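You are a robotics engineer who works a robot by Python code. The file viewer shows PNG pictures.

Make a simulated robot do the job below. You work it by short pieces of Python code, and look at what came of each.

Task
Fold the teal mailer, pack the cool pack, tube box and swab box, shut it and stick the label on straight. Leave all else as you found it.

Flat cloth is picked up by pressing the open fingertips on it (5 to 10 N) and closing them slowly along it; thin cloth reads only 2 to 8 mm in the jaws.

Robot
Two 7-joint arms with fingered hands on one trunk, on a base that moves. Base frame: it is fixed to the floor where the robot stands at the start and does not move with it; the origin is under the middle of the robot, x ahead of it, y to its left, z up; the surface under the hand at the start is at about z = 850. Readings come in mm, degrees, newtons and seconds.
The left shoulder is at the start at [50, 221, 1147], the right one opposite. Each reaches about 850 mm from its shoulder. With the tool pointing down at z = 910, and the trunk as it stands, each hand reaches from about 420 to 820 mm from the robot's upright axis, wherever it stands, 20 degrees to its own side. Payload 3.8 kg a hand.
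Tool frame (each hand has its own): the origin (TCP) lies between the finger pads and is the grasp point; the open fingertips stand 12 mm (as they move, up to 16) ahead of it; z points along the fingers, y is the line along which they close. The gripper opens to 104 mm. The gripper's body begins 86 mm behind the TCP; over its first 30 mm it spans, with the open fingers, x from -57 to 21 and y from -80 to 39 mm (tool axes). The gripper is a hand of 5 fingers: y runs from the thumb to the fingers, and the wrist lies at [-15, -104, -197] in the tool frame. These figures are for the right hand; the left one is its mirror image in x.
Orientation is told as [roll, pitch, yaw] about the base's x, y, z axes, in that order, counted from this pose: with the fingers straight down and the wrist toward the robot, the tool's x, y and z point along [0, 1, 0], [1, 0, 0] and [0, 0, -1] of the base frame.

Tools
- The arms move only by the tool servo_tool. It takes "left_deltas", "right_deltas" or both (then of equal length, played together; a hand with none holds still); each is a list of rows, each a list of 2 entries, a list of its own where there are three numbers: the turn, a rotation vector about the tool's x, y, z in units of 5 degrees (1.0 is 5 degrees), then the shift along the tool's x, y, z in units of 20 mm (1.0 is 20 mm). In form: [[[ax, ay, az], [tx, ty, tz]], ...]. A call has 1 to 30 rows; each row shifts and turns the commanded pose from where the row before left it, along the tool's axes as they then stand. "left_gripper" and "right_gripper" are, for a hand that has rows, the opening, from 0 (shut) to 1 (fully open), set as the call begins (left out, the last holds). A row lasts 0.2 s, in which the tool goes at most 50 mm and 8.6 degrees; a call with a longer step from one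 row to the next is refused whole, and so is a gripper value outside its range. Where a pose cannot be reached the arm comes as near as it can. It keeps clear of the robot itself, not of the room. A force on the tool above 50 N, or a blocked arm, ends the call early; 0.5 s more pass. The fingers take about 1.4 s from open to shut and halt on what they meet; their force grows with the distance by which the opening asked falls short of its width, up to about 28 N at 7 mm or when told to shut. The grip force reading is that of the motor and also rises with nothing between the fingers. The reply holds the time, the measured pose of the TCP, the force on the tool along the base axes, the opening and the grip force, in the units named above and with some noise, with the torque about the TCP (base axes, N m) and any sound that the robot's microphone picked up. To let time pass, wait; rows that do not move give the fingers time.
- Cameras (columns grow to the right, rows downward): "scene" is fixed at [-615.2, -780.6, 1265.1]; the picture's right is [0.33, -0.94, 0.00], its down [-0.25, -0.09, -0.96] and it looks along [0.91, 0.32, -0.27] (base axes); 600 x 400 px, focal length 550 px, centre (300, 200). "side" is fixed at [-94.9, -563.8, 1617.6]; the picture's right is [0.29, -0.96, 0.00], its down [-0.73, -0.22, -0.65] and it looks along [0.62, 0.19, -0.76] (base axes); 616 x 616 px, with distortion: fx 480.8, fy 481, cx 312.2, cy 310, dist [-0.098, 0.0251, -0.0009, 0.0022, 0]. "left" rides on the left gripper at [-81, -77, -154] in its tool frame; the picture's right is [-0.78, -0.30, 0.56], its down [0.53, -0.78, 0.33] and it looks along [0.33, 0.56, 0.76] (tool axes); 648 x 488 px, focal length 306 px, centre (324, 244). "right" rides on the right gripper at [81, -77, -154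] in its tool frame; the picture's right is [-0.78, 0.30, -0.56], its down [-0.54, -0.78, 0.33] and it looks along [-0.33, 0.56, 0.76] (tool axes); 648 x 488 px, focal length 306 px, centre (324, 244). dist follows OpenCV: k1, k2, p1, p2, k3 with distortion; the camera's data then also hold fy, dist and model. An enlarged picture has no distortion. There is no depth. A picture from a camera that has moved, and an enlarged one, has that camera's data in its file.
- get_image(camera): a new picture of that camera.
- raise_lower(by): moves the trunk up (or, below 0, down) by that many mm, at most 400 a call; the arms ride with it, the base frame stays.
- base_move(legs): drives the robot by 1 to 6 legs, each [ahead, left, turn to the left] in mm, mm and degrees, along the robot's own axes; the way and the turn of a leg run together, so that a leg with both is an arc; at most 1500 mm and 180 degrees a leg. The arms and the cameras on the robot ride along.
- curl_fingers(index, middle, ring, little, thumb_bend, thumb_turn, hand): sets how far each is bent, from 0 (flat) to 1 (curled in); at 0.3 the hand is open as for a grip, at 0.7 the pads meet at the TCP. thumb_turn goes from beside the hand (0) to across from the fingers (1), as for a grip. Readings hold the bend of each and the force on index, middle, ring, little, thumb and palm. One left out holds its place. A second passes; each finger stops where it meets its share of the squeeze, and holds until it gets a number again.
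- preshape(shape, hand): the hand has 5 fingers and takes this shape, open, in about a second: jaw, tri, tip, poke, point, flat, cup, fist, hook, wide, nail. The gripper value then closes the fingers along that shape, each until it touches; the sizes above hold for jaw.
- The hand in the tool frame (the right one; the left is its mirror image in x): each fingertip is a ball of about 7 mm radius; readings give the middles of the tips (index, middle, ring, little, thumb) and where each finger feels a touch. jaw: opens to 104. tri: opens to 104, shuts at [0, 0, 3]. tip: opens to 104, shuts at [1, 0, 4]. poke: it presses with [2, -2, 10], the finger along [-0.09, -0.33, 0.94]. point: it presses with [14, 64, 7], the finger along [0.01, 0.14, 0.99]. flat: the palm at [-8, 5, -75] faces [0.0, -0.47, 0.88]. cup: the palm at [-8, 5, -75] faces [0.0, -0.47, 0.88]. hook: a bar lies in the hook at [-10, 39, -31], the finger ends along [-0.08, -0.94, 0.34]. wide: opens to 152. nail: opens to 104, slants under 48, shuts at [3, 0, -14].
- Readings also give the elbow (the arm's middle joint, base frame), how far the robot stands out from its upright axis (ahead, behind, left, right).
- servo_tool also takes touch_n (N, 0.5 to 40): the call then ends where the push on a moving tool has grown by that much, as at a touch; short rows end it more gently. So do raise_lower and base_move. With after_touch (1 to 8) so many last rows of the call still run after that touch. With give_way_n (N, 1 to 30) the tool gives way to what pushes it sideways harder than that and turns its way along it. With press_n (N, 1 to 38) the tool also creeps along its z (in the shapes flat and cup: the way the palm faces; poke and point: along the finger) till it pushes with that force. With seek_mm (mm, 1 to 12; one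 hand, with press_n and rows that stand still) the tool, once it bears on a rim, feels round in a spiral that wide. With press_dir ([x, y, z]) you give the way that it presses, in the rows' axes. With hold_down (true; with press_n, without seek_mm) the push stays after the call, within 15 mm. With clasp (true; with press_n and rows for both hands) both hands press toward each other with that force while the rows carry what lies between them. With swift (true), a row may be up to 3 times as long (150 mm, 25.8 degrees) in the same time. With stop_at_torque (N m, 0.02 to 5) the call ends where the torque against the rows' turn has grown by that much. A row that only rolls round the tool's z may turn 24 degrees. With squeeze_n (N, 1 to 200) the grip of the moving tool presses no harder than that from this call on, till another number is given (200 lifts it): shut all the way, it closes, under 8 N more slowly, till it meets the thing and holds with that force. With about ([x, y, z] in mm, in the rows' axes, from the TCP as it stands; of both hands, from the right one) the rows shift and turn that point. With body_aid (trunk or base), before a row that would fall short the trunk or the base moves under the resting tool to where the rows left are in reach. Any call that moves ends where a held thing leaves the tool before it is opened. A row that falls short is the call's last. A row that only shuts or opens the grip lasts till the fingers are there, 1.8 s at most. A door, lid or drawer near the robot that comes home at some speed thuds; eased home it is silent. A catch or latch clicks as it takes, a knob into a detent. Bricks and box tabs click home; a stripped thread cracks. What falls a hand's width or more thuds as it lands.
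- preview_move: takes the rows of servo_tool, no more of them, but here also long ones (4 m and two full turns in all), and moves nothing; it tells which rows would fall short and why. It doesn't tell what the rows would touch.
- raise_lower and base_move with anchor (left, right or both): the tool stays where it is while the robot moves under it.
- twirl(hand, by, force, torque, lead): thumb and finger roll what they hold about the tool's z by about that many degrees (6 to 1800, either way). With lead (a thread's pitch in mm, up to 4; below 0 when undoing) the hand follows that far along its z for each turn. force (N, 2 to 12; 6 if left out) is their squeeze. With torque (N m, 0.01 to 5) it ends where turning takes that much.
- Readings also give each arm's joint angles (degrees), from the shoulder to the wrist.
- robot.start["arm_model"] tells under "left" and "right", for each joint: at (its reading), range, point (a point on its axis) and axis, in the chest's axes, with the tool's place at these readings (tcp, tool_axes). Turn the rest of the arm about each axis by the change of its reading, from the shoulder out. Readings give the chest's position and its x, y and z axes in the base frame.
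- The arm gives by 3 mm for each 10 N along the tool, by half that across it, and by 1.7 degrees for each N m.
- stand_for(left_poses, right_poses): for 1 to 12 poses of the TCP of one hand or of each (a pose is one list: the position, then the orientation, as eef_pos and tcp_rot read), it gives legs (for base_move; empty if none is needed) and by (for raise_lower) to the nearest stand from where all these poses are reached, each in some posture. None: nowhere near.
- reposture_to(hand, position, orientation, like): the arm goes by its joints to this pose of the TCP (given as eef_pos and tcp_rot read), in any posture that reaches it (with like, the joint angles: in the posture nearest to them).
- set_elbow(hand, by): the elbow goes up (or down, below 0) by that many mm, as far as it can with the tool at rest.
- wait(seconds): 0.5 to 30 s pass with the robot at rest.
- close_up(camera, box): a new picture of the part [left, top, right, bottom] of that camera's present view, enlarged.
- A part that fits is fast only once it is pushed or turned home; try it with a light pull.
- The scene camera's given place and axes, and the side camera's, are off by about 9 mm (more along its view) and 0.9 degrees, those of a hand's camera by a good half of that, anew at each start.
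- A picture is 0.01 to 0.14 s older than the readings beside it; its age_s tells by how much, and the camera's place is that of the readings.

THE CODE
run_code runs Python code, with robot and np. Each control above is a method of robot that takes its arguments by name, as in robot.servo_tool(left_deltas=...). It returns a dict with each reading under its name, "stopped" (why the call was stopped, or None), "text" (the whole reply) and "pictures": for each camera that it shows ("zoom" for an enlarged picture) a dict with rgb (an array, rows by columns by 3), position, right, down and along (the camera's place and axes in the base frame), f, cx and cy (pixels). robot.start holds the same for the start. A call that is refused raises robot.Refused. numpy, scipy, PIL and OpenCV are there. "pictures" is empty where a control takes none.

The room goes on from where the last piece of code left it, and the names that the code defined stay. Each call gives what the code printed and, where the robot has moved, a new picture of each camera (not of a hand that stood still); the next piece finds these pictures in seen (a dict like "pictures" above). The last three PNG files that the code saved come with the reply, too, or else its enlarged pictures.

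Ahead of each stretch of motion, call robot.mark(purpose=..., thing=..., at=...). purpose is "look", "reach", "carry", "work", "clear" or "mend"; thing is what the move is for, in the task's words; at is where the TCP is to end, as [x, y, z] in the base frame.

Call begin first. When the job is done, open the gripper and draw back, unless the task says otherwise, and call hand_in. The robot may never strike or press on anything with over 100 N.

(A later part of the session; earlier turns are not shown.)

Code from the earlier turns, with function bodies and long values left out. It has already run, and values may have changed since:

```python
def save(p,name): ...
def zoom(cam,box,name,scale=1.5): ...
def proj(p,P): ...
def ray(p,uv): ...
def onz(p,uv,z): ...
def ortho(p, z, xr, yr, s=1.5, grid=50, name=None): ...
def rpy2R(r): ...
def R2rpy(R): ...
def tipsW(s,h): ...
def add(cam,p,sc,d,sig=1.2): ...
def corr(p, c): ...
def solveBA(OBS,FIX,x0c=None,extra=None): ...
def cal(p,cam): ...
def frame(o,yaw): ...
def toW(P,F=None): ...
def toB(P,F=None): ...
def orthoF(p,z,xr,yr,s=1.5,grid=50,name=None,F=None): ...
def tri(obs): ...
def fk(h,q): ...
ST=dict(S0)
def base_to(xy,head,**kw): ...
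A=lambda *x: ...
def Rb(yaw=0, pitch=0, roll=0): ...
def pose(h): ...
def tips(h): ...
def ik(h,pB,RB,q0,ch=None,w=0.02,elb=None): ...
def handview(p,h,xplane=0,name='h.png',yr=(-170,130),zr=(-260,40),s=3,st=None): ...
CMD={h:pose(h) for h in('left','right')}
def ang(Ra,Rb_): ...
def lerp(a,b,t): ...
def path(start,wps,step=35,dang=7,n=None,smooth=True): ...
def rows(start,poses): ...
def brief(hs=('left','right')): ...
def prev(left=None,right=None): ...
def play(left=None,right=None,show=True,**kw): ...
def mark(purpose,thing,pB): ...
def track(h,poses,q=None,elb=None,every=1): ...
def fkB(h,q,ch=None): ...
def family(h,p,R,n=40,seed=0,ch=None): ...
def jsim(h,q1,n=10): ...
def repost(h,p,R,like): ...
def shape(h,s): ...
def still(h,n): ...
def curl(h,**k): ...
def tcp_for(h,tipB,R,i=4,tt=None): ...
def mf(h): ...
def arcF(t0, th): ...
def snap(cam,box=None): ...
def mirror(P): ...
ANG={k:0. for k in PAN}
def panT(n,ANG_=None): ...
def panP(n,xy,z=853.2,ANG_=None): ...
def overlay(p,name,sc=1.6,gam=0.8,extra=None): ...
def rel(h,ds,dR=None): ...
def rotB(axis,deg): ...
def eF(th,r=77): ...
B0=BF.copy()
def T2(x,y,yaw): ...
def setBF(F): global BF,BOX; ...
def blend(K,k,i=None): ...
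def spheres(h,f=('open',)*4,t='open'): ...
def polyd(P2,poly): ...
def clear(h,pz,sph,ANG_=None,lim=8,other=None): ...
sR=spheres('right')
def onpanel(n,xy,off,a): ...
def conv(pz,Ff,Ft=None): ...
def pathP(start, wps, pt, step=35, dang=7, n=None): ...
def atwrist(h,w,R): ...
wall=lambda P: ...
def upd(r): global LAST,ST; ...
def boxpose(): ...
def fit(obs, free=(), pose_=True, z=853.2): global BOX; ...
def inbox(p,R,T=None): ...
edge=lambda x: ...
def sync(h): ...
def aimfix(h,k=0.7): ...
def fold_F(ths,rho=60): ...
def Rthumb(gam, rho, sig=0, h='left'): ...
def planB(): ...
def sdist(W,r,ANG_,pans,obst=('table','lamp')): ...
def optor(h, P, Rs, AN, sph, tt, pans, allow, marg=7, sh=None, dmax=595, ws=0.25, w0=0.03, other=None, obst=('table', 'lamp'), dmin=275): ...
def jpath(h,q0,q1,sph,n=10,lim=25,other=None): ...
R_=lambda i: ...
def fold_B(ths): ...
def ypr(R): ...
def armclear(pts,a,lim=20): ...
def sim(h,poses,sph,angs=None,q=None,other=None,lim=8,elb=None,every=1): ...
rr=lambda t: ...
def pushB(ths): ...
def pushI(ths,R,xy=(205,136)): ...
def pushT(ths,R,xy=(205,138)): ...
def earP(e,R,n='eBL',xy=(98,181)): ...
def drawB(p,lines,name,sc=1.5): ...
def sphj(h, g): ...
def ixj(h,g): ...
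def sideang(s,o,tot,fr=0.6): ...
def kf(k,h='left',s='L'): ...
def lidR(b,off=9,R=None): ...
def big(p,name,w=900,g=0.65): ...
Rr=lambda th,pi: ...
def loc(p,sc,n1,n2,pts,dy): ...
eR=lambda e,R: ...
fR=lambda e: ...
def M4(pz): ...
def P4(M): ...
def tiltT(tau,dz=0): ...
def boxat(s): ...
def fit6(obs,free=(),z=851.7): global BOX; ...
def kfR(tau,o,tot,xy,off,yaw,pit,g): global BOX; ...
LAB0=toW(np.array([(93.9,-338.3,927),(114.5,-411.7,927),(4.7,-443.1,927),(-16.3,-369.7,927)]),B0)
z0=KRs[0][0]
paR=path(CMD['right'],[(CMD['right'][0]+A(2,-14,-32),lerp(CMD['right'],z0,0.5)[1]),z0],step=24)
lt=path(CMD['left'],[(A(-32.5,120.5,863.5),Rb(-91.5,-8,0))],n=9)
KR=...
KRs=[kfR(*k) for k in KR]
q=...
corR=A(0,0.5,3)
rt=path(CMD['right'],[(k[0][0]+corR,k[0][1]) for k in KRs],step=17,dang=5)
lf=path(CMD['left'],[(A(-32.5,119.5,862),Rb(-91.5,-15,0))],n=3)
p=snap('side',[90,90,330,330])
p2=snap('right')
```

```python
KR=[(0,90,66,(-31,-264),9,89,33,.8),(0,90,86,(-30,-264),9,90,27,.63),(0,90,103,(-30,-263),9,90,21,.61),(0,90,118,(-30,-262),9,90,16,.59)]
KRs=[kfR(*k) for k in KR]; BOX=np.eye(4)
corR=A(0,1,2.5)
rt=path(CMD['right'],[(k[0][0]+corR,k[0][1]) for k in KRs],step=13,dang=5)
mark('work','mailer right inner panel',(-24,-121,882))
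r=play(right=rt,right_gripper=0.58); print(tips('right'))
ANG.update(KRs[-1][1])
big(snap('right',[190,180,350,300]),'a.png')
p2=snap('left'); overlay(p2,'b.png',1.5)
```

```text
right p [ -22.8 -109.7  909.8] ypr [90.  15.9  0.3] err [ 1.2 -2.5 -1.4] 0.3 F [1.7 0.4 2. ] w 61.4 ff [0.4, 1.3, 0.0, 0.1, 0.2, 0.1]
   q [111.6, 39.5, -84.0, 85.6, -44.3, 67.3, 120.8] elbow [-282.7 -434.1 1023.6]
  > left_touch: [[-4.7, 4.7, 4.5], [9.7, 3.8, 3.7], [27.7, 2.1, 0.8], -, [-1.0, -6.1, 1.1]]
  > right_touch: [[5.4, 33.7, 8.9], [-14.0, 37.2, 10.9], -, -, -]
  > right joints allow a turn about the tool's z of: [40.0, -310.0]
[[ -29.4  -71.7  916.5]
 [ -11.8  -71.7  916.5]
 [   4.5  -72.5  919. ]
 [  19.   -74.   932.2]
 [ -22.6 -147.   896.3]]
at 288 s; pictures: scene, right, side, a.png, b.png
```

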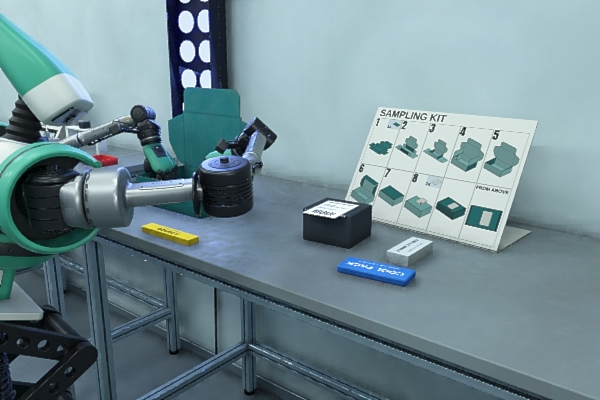

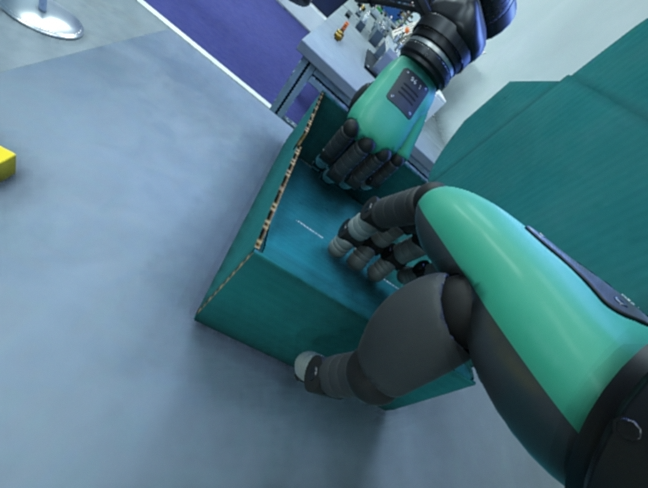

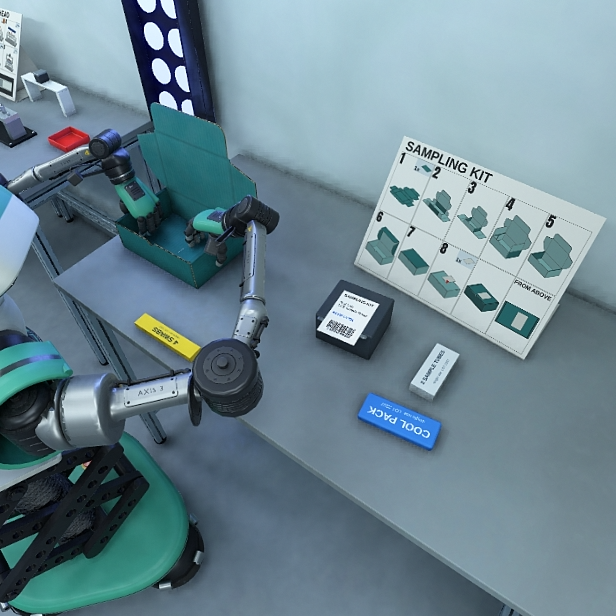

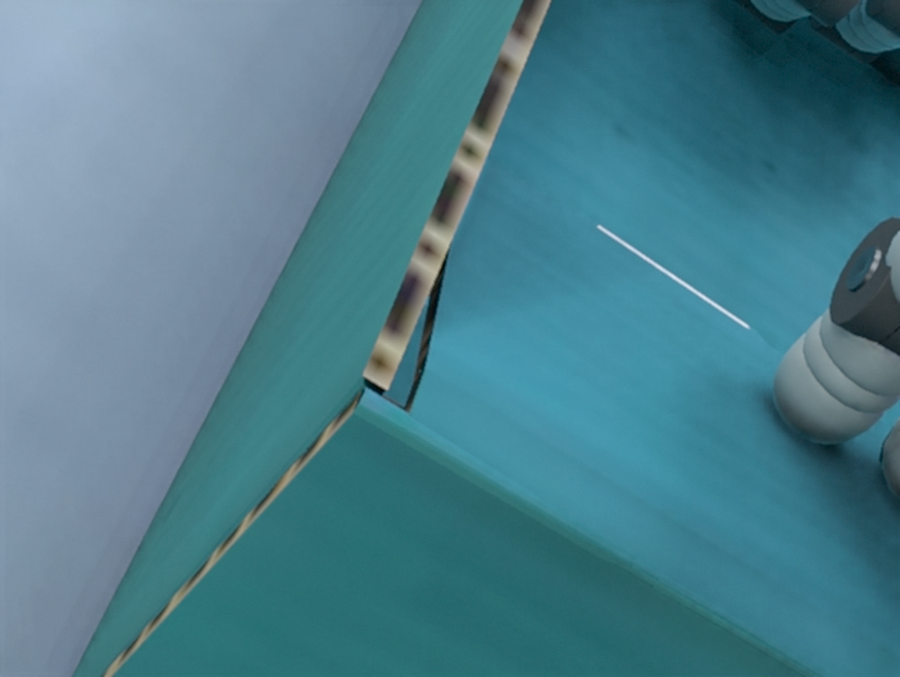

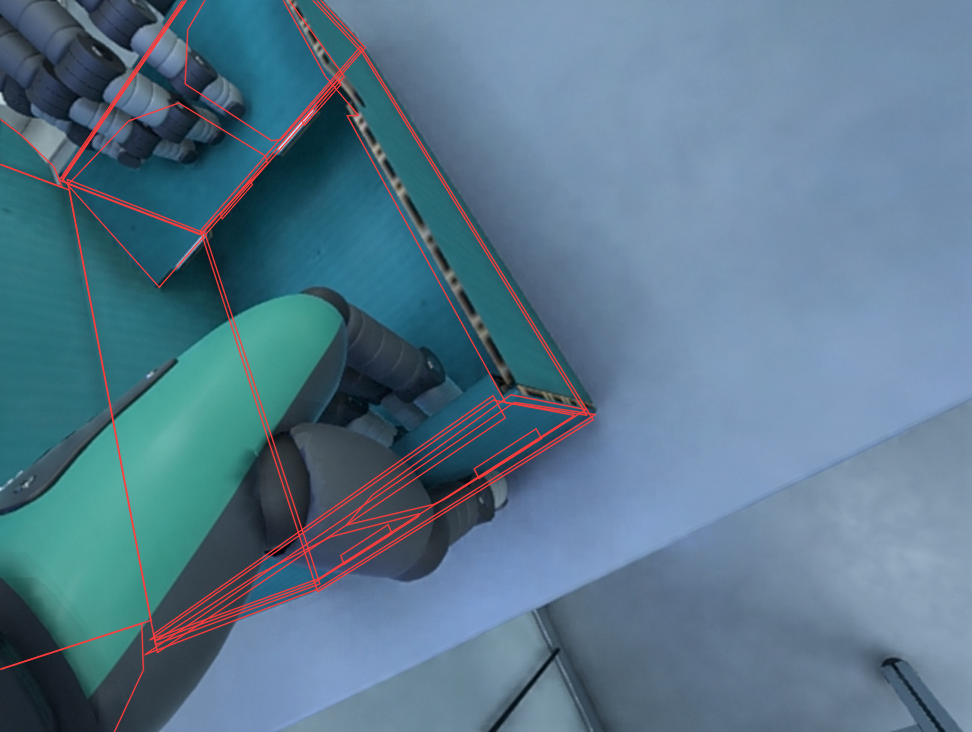

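```python
rt=path(CMD['right'],[(A(-24,-108,900),Rb(90,10,0)),(A(-24,-114,891),Rb(90,5,0)),(A(-24,-119,884),Rb(90,0,0))],n=6)
r=play(right=rt+[rt[-1]]*2,right_gripper=0.0,squeeze_n=7.5); print(tips('right'))
if 'click' not in r['text']:
    r=play(right=rel('right',[(0,0,-1),(0,0,-2),(0,0,-3),(0,0,-3)]),right_gripper=0.0,squeeze_n=24); print(tips('right'))
ANG.update(sideang('R',90,180))
big(snap('right',[210,170,370,290]),'a.png')
big(snap('left',[110,30,260,190]),'b.png')
```

```text
right p [ -23.4 -118.7  882.4] ypr [90.3 -0.2  0.1] err [ 0.6  0.3 -1.6] 0.4 F [-0.3  1.7  2.5] w 46.4 ff [0.1, 0.0, 0.8, 2.0, 0.0, 0.1]
   q [117.6, 34.9, -90.8, 85.6, -54.3, 71.2, 127.5] elbow [-271.8 -414.9 1048.6]
  > left_mean force: [0.01, -0.58, 6.82]
  > left_touch: [[-6.2, 4.5, 5.6], [9.7, 4.4, 3.8], [27.0, 1.6, 1.2], -, [-1.0, -6.0, 1.3]]
  > right_mean force: [0.42, 1.31, 2.85]
  > right_touch: [-, -, [-27.5, 29.1, 2.8], [-42.3, 23.1, -10.0], -]
  > right joints allow a turn about the tool's z of: [30.0, -310.0]
[[ -30.1  -80.3  878.3]
 [ -12.6  -80.1  879. ]
 [   3.5  -83.6  882.6]
 [  19.1  -91.9  894.4]
 [ -22.6 -138.4  879. ]]
right p [ -23.6 -119.1  876.9] ypr [90.3 -0.3  0.2] err [ 0.4 -0.1 -4.1] 0.5 F [ 1.1 -1.5  0.3] w 41.1 ff [1.3, 0.0, 0.6, 0.0, 4.0, 0.1]
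   q [117.2, 35.2, -90.9, 85.9, -54.5, 71.0, 127.4] elbow [-272.2 -416.7 1047.2]
  > left_touch: [[-6.3, 4.2, 5.6], [9.6, 3.7, 3.8], [26.9, 1.6, 1.5], -, [-1.0, -6.7, 0.8]]
  > right_touch: [[6.4, 29.8, 6.9], -, [-27.0, 28.8, 3.1], -, [-0.1, -7.6, 1.3]]
  > right joints allow a turn about the tool's z of: [30.0, -310.0]
[[ -30.9  -83.4  873.7]
 [ -13.1  -81.9  873. ]
 [   4.   -85.   876.7]
 [  18.8  -85.7  888.9]
 [ -23.5 -131.5  874.4]]
at 292 s; pictures: scene, right, side, a.png, b.png
```

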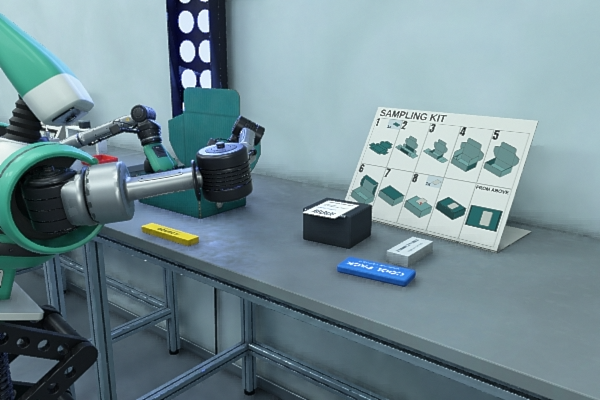

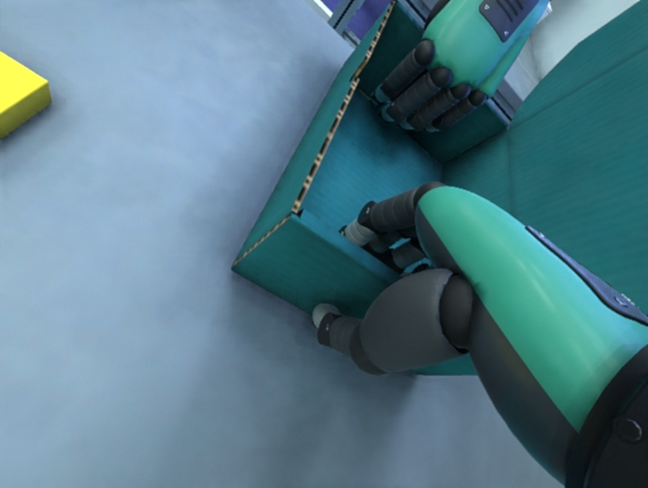

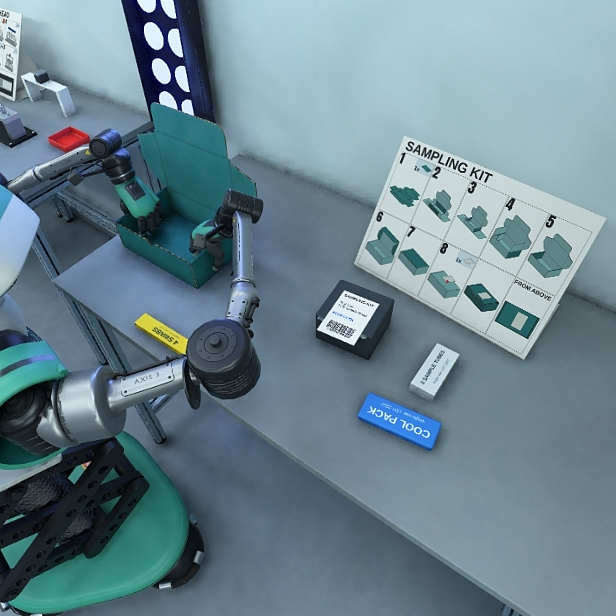

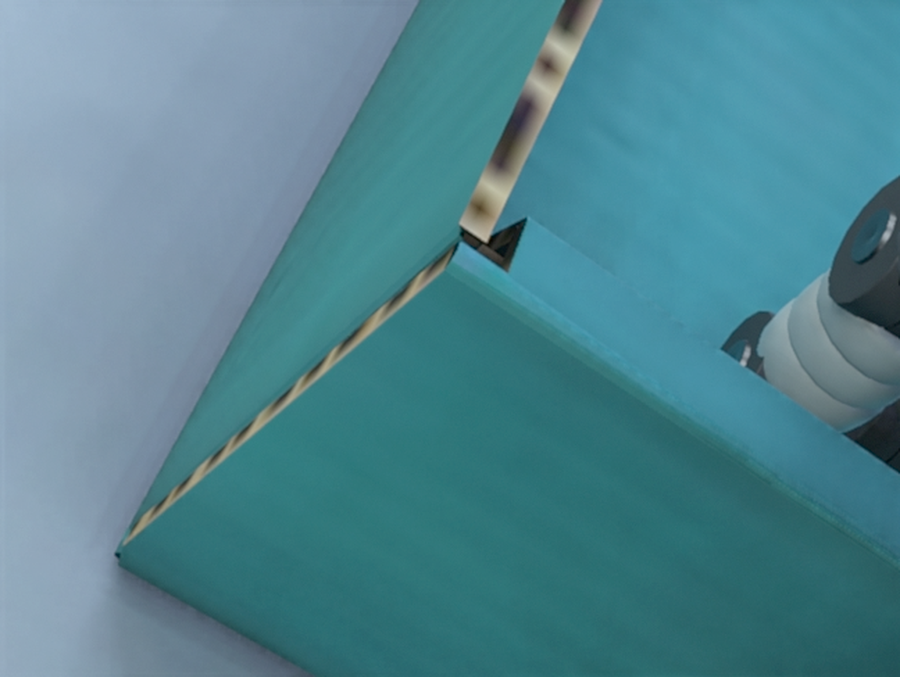

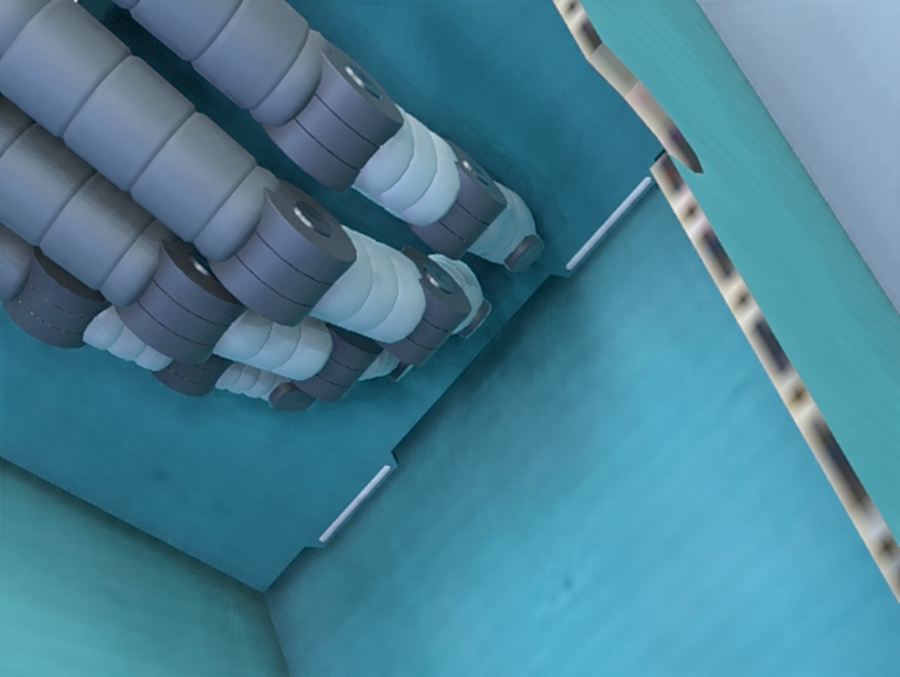

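```python
r=play(right=rel('right',[(0,-1,1),(0,-2,2),(0,-2,2),(0,-2,2),(0,-2,2),(0,-2,2)]),right_gripper=0.0,squeeze_n=200); print(tips('right'),ST['right_bend'])
big(snap('left',[110,30,260,190]),'b.png')
```

```text
right p [ -23.2 -124.7  876.5] ypr [90.1 -0.3  0.4] err [ 0.8 -3.7 -6.5] 0.5 F [ 0.9 -7.2 -0.8] w 28.0 ff [8.6, 2.9, 1.9, 0.1, 21.4, 0.0]
   q [117.3, 35.5, -91.0, 85.7, -54.5, 71.4, 127.3] elbow [-275.3 -419.  1044.3]
  > left_mean force: [-0.13, 4.87, 7.24]
  > left_touch: [[-2.8, 5.2, 5.8], [9.1, 3.8, 4.5], [27.3, 1.5, 0.5], -, [0.0, -6.4, 2.0]]
  > right_mean force: [-1.52, -5.89, -0.54]
  > right_touch: [[5.3, 22.9, 3.8], [-11.6, 22.4, 4.4], [-26.3, 21.0, 1.3], -, [0.0, -1.3, 0.9]]
  > right joints allow a turn about the tool's z of: [30.0, -310.0]
[[ -28.   -99.3  873.8]
 [ -12.6  -98.6  873.3]
 [   3.9  -97.4  877. ]
 [  18.7  -96.1  887.5]
 [ -23.7 -131.9  875.6]] [0.56, 0.55, 0.56, 0.55, 0.65, 1.0]
at 294 s; pictures: scene, right, side, b.png
```

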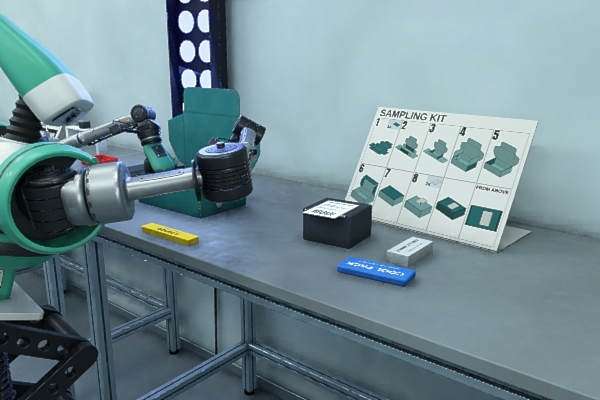

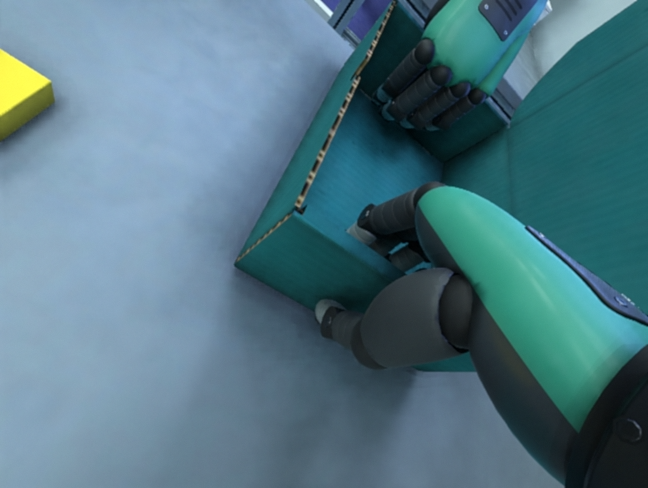

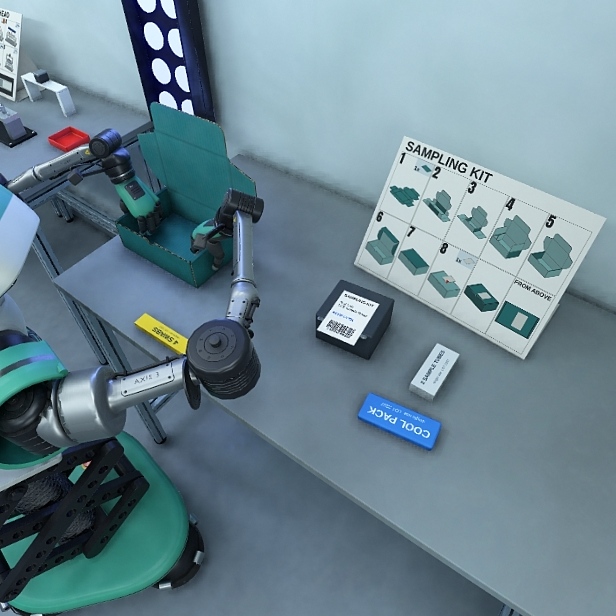

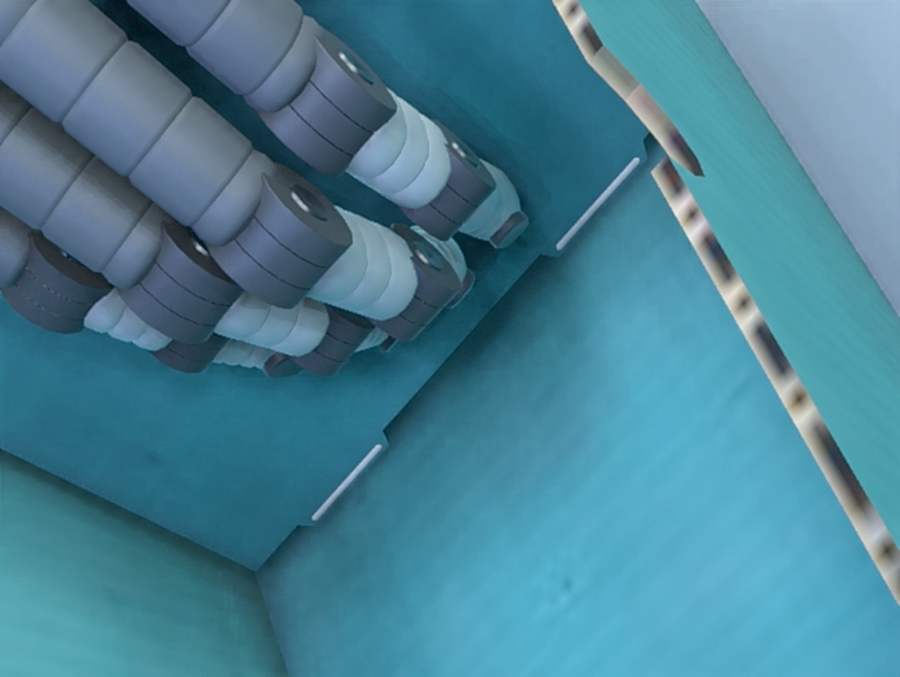

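```python
r=play(right=rel('right',[(0,-3,1),(0,-6,2),(0,-8,2),(0,-9,2),(0,-9,2),(0,-9,2)]),right_gripper=0.0); print(tips('right'),ST['right_bend'])
big(snap('left',[110,30,260,190]),'b.png')
```

```text
right p [ -22.6 -131.4  879.5] ypr [90.3 -0.4  0.5] err [ 1.4 -1.4 -5.5] 0.7 F [ 0.9 -5.1 -1.4] w 18.1 ff [8.6, 2.8, 2.1, 0.0, 18.3, 0.0]
   q [117.4, 36.4, -90.6, 85.7, -54.2, 72.3, 126.6] elbow [-275.  -422.  1046.8]
  > left_mean force: [1.46, 5.35, 7.21]
  > left_touch: [[-5.7, 5.1, 5.8], [10.4, 4.6, 4.5], [26.4, 1.9, 1.1], -, [-0.8, -5.8, 0.9]]
  > right_mean force: [-1.06, -4.29, -2.11]
  > right_touch: [[6.2, 16.1, 1.8], [-11.0, 15.5, 1.8], [-27.4, 16.1, -1.1], -, [0.1, 6.8, -0.4]]
  > right joints allow a turn about the tool's z of: [30.0, -310.0]
[[ -28.7 -111.7  876.1]
 [ -11.7 -109.8  877.3]
 [   5.4 -109.9  880.3]
 [  18.5 -107.8  890.6]
 [ -23.1 -129.2  879.6]] [0.61, 0.6, 0.6, 0.6, 0.75, 1.0]
at 295 s; pictures: scene, right, side, b.png
```

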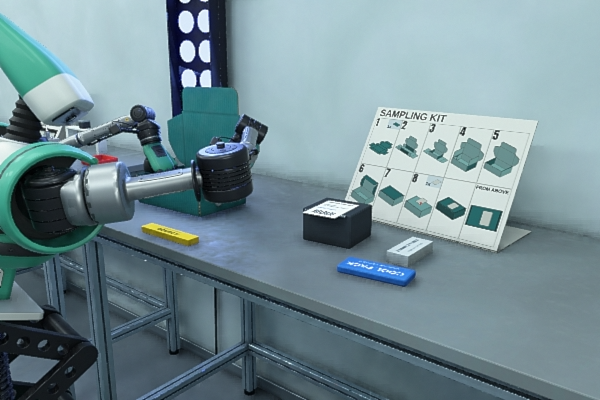

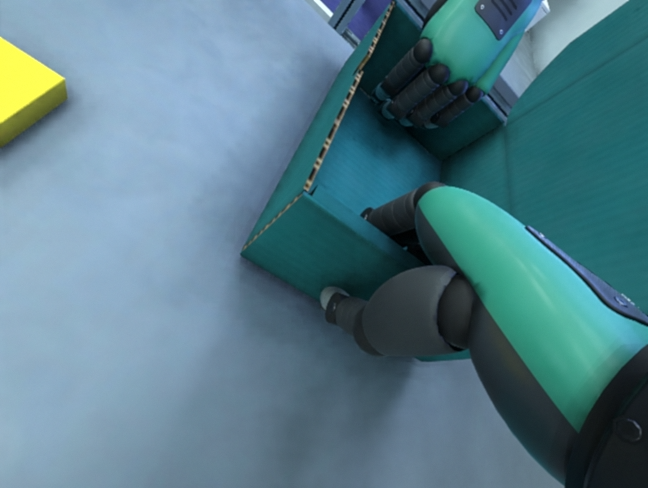

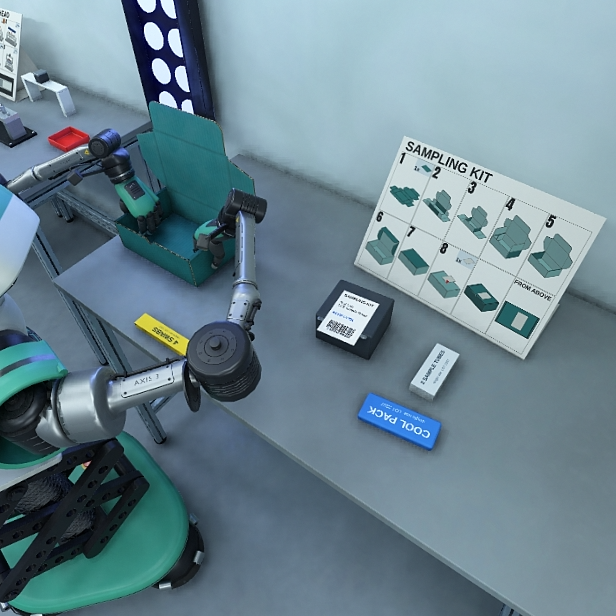

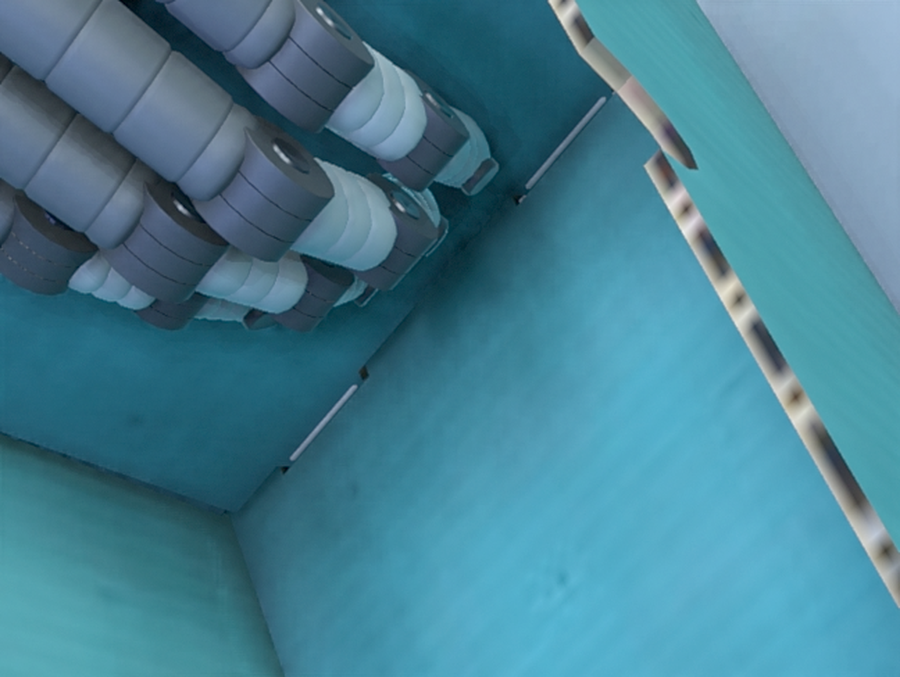

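```python
pL=snap('left',[138,118,178,152]); big(pL,'a.png',960,0.5)
big(snap('right',[280,165,350,217]),'b.png')
```

```text
at 295 s; pictures: a.png, b.png
```

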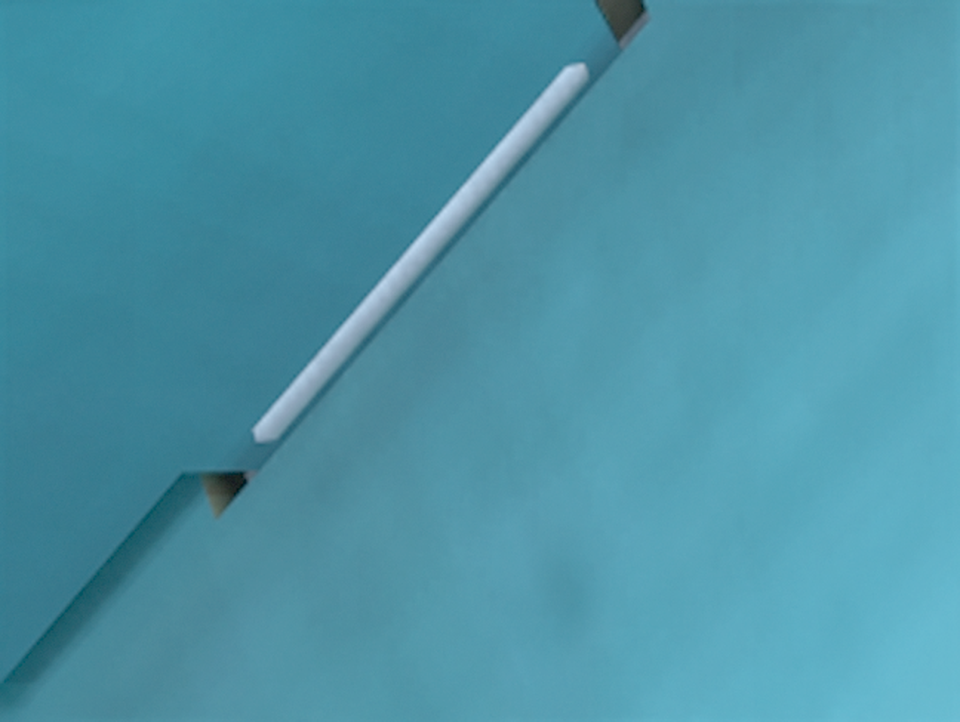

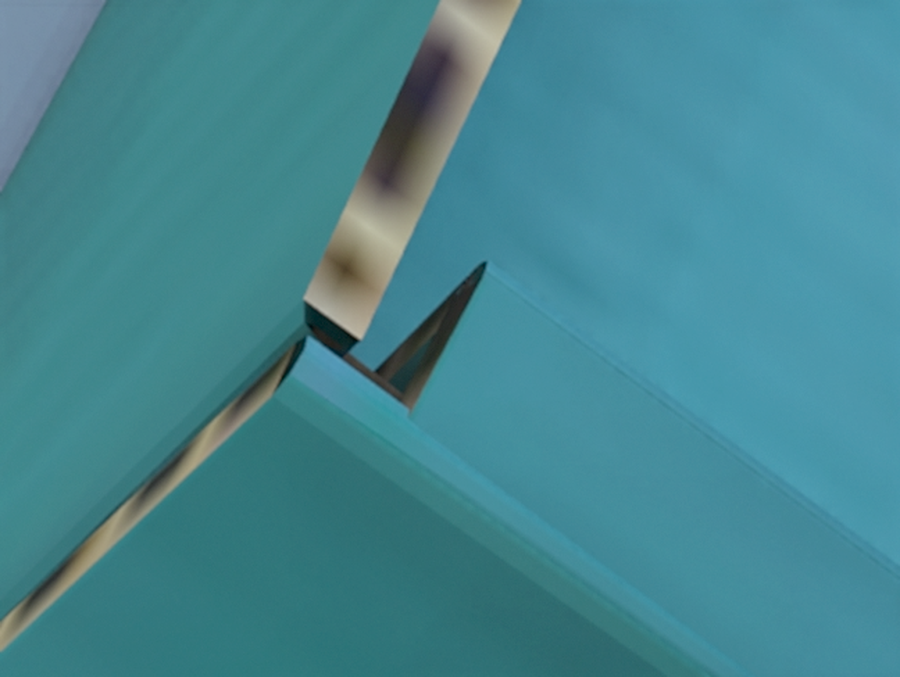

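```python
pc=A(-25,-129,883)
Rr2=lambda th,pi: rotB((0,1,0),th)@Rb(90,pi,0)
w=[(pc+A(0,0,-1.2*i),Rr2(t,0.06*t)) for i,t in enumerate((4,9,14,19))]
w+=[(A(-25,-129,z),Rr2(19,1)) for z in (875,871,868,865,862,859,859,859)]
sim('right',w[3:4],sphj('right',0.12),lim=12)
mark('work','mailer right inner panel tabs',(-25,-129,868))
r=play(right=w,right_gripper=0.0,squeeze_n=8); print(tips('right'),ST['right_bend'])
big(snap('left',[138,118,178,152]),'a.png',700,0.5)
```

```text
0 [ -25. -129.  879.] q [114  26 -90  66 -45  88 128] e0 el [-244 -379 1033] r3~base+:11 i2~eFR+:4 i3~eFR+:-1 m2~eFR+:6 m3~eFR+:-1 r2~eFR+:10 r3~eFR+:2 t2~eFR-:11 m2~eBR+:10 m3~eBR+:10 r2~eBR+:3 r3~eBR+:-2 l1~eBR+:7 l2~eBR+:3 l3~eBR+:-2 i2~oR+:7 i3~oR+:2 m2~oR+:9 m3~oR+:2 r2~oR+:9 r3~oR+:3 l1~oR+:10 l2~oR+:8 l3~oR+:4 t2~oR-:8 palm~oR+:9 i1~bR-:10 r1~bR-:11 l1~bR-:5 palm~bR-:6 i1~iR-:9 i2~iR-:1 i3~iR-:-4 m1~iR-:11 m2~iR-:2 m3~iR-:-4 r1~iR-:10 r2~iR-:3 r3~iR-:-3 l1~iR-:4 l2~iR-:2 l3~iR-:-2 palm~iR-:6 flange~dR+:6 r3~table:14 
right p [ -21.8 -129.5  869. ] ypr [90.1  1.4 16.7] err [ 3.2 -0.5 10. ] 2.4 F [ 0.5 -6.3 24.6] w 13.2 ff [0.7, 0.0, 1.3, 2.2, 9.7, 14.9]
   q [113.5, 26.4, -90.8, 66.9, -45.6, 85.5, 125.8] elbow [-243.6 -379.5 1029.7]
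  > left_mean force: [1.23, 3.15, 6.77]
  > left_touch: [[-3.7, 6.4, 5.8], [9.0, 3.9, 4.3], [27.4, 2.1, 1.2], -, [-0.5, -6.1, 0.3]]
  > right_mean force: [-1.45, -6.62, 24.4]
  > right_touch: [[5.8, 12.9, 3.3], -, [-30.9, 17.5, 6.9], [-49.0, 14.5, -74.9], [1.0, 3.5, 1.5]]
  > right joints allow a turn about the tool's z of: [40.0, -40.0]
  > heard: click, click
[[ -27.9 -109.7  868.2]
 [ -12.5 -108.   863.3]
 [   5.4 -110.6  861.9]
 [  23.1 -107.3  868.6]
 [ -23.8 -131.7  867.6]] [0.62, 0.6, 0.61, 0.61, 0.73, 1.0]
at 298 s; pictures: scene, right, side, a.png
```

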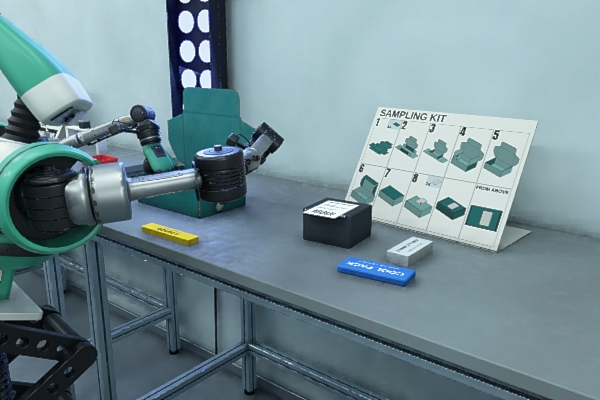

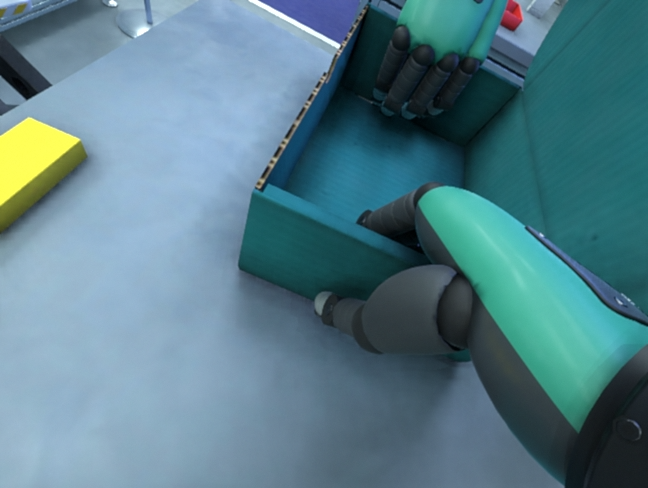

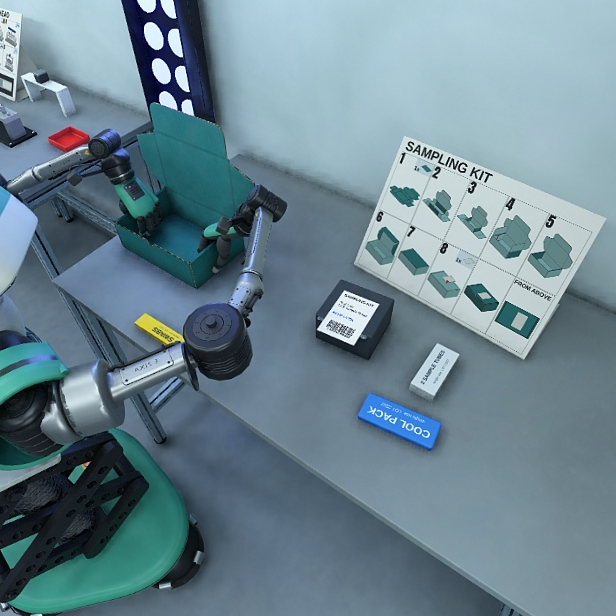

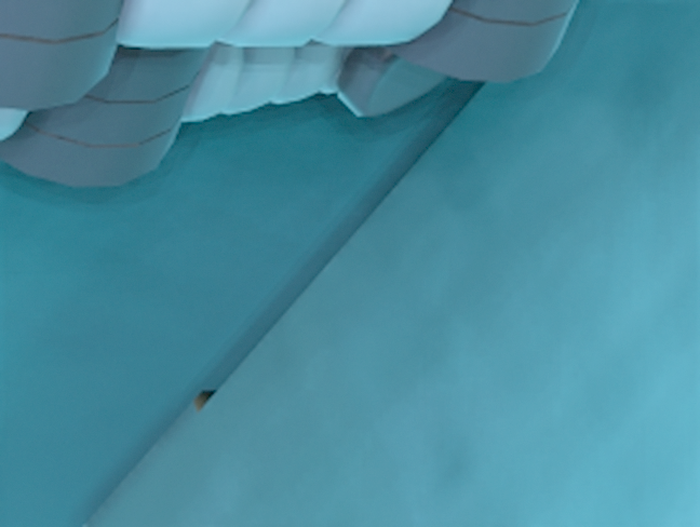

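```python
ITEM={'cool':toW(np.array([(-18.9,-507.5,868),(22.1,-638.3,868),(-29.6,-654.5,868),(-71.3,-523,868)]),B0),
'tube':toW(np.array([(155.1,-532.1,875),(162.6,-579.1,875),(53.1,-597.7,875),(44.4,-551.1,875)]),B0),
'swab':toW(np.array([(-234.9,-53.3,866),(-204.4,-47.5,866),(-174.3,-204.3,866),(-205.5,-210.9,866)]),B0)}
for k,v in ITEM.items(): 
    b=toB(v); print(k,np.round(b.mean(0),1),np.round(b[:,:2]).tolist())
for h in('left','right'): print(h,np.round(fkB(h,ST[h+'_joint angles'])[2][1]))
ex=[toB(v) for v in ITEM.values()]+[toB(LAB0)]
p=snap('side',[300,260,480,460]); overlay(p,'a.png',1.5,extra=ex)
big(snap('side',[350,130,610,365]),'b.png',1200,0.9)
p=snap('side',[100,90,300,380]); overlay(p,'c.png',1.5,extra=ex)
```

```text
cool [-111.7 -649.7  868. ] [[-94.0, -578.0], [-75.0, -714.0], [-129.0, -722.0], [-149.0, -585.0]]
tube [  17.4 -654.8  875. ] [[73.0, -631.0], [73.0, -678.0], [-38.0, -679.0], [-39.0, -631.0]]
swab [-216.7 -174.6  866. ] [[-234.0, -95.0], [-203.0, -94.0], [-199.0, -254.0], [-231.0, -255.0]]
left [-426.  203. 1008.]
right [-499. -233. 1008.]
at 298 s; pictures: a.png, b.png, c.png
```

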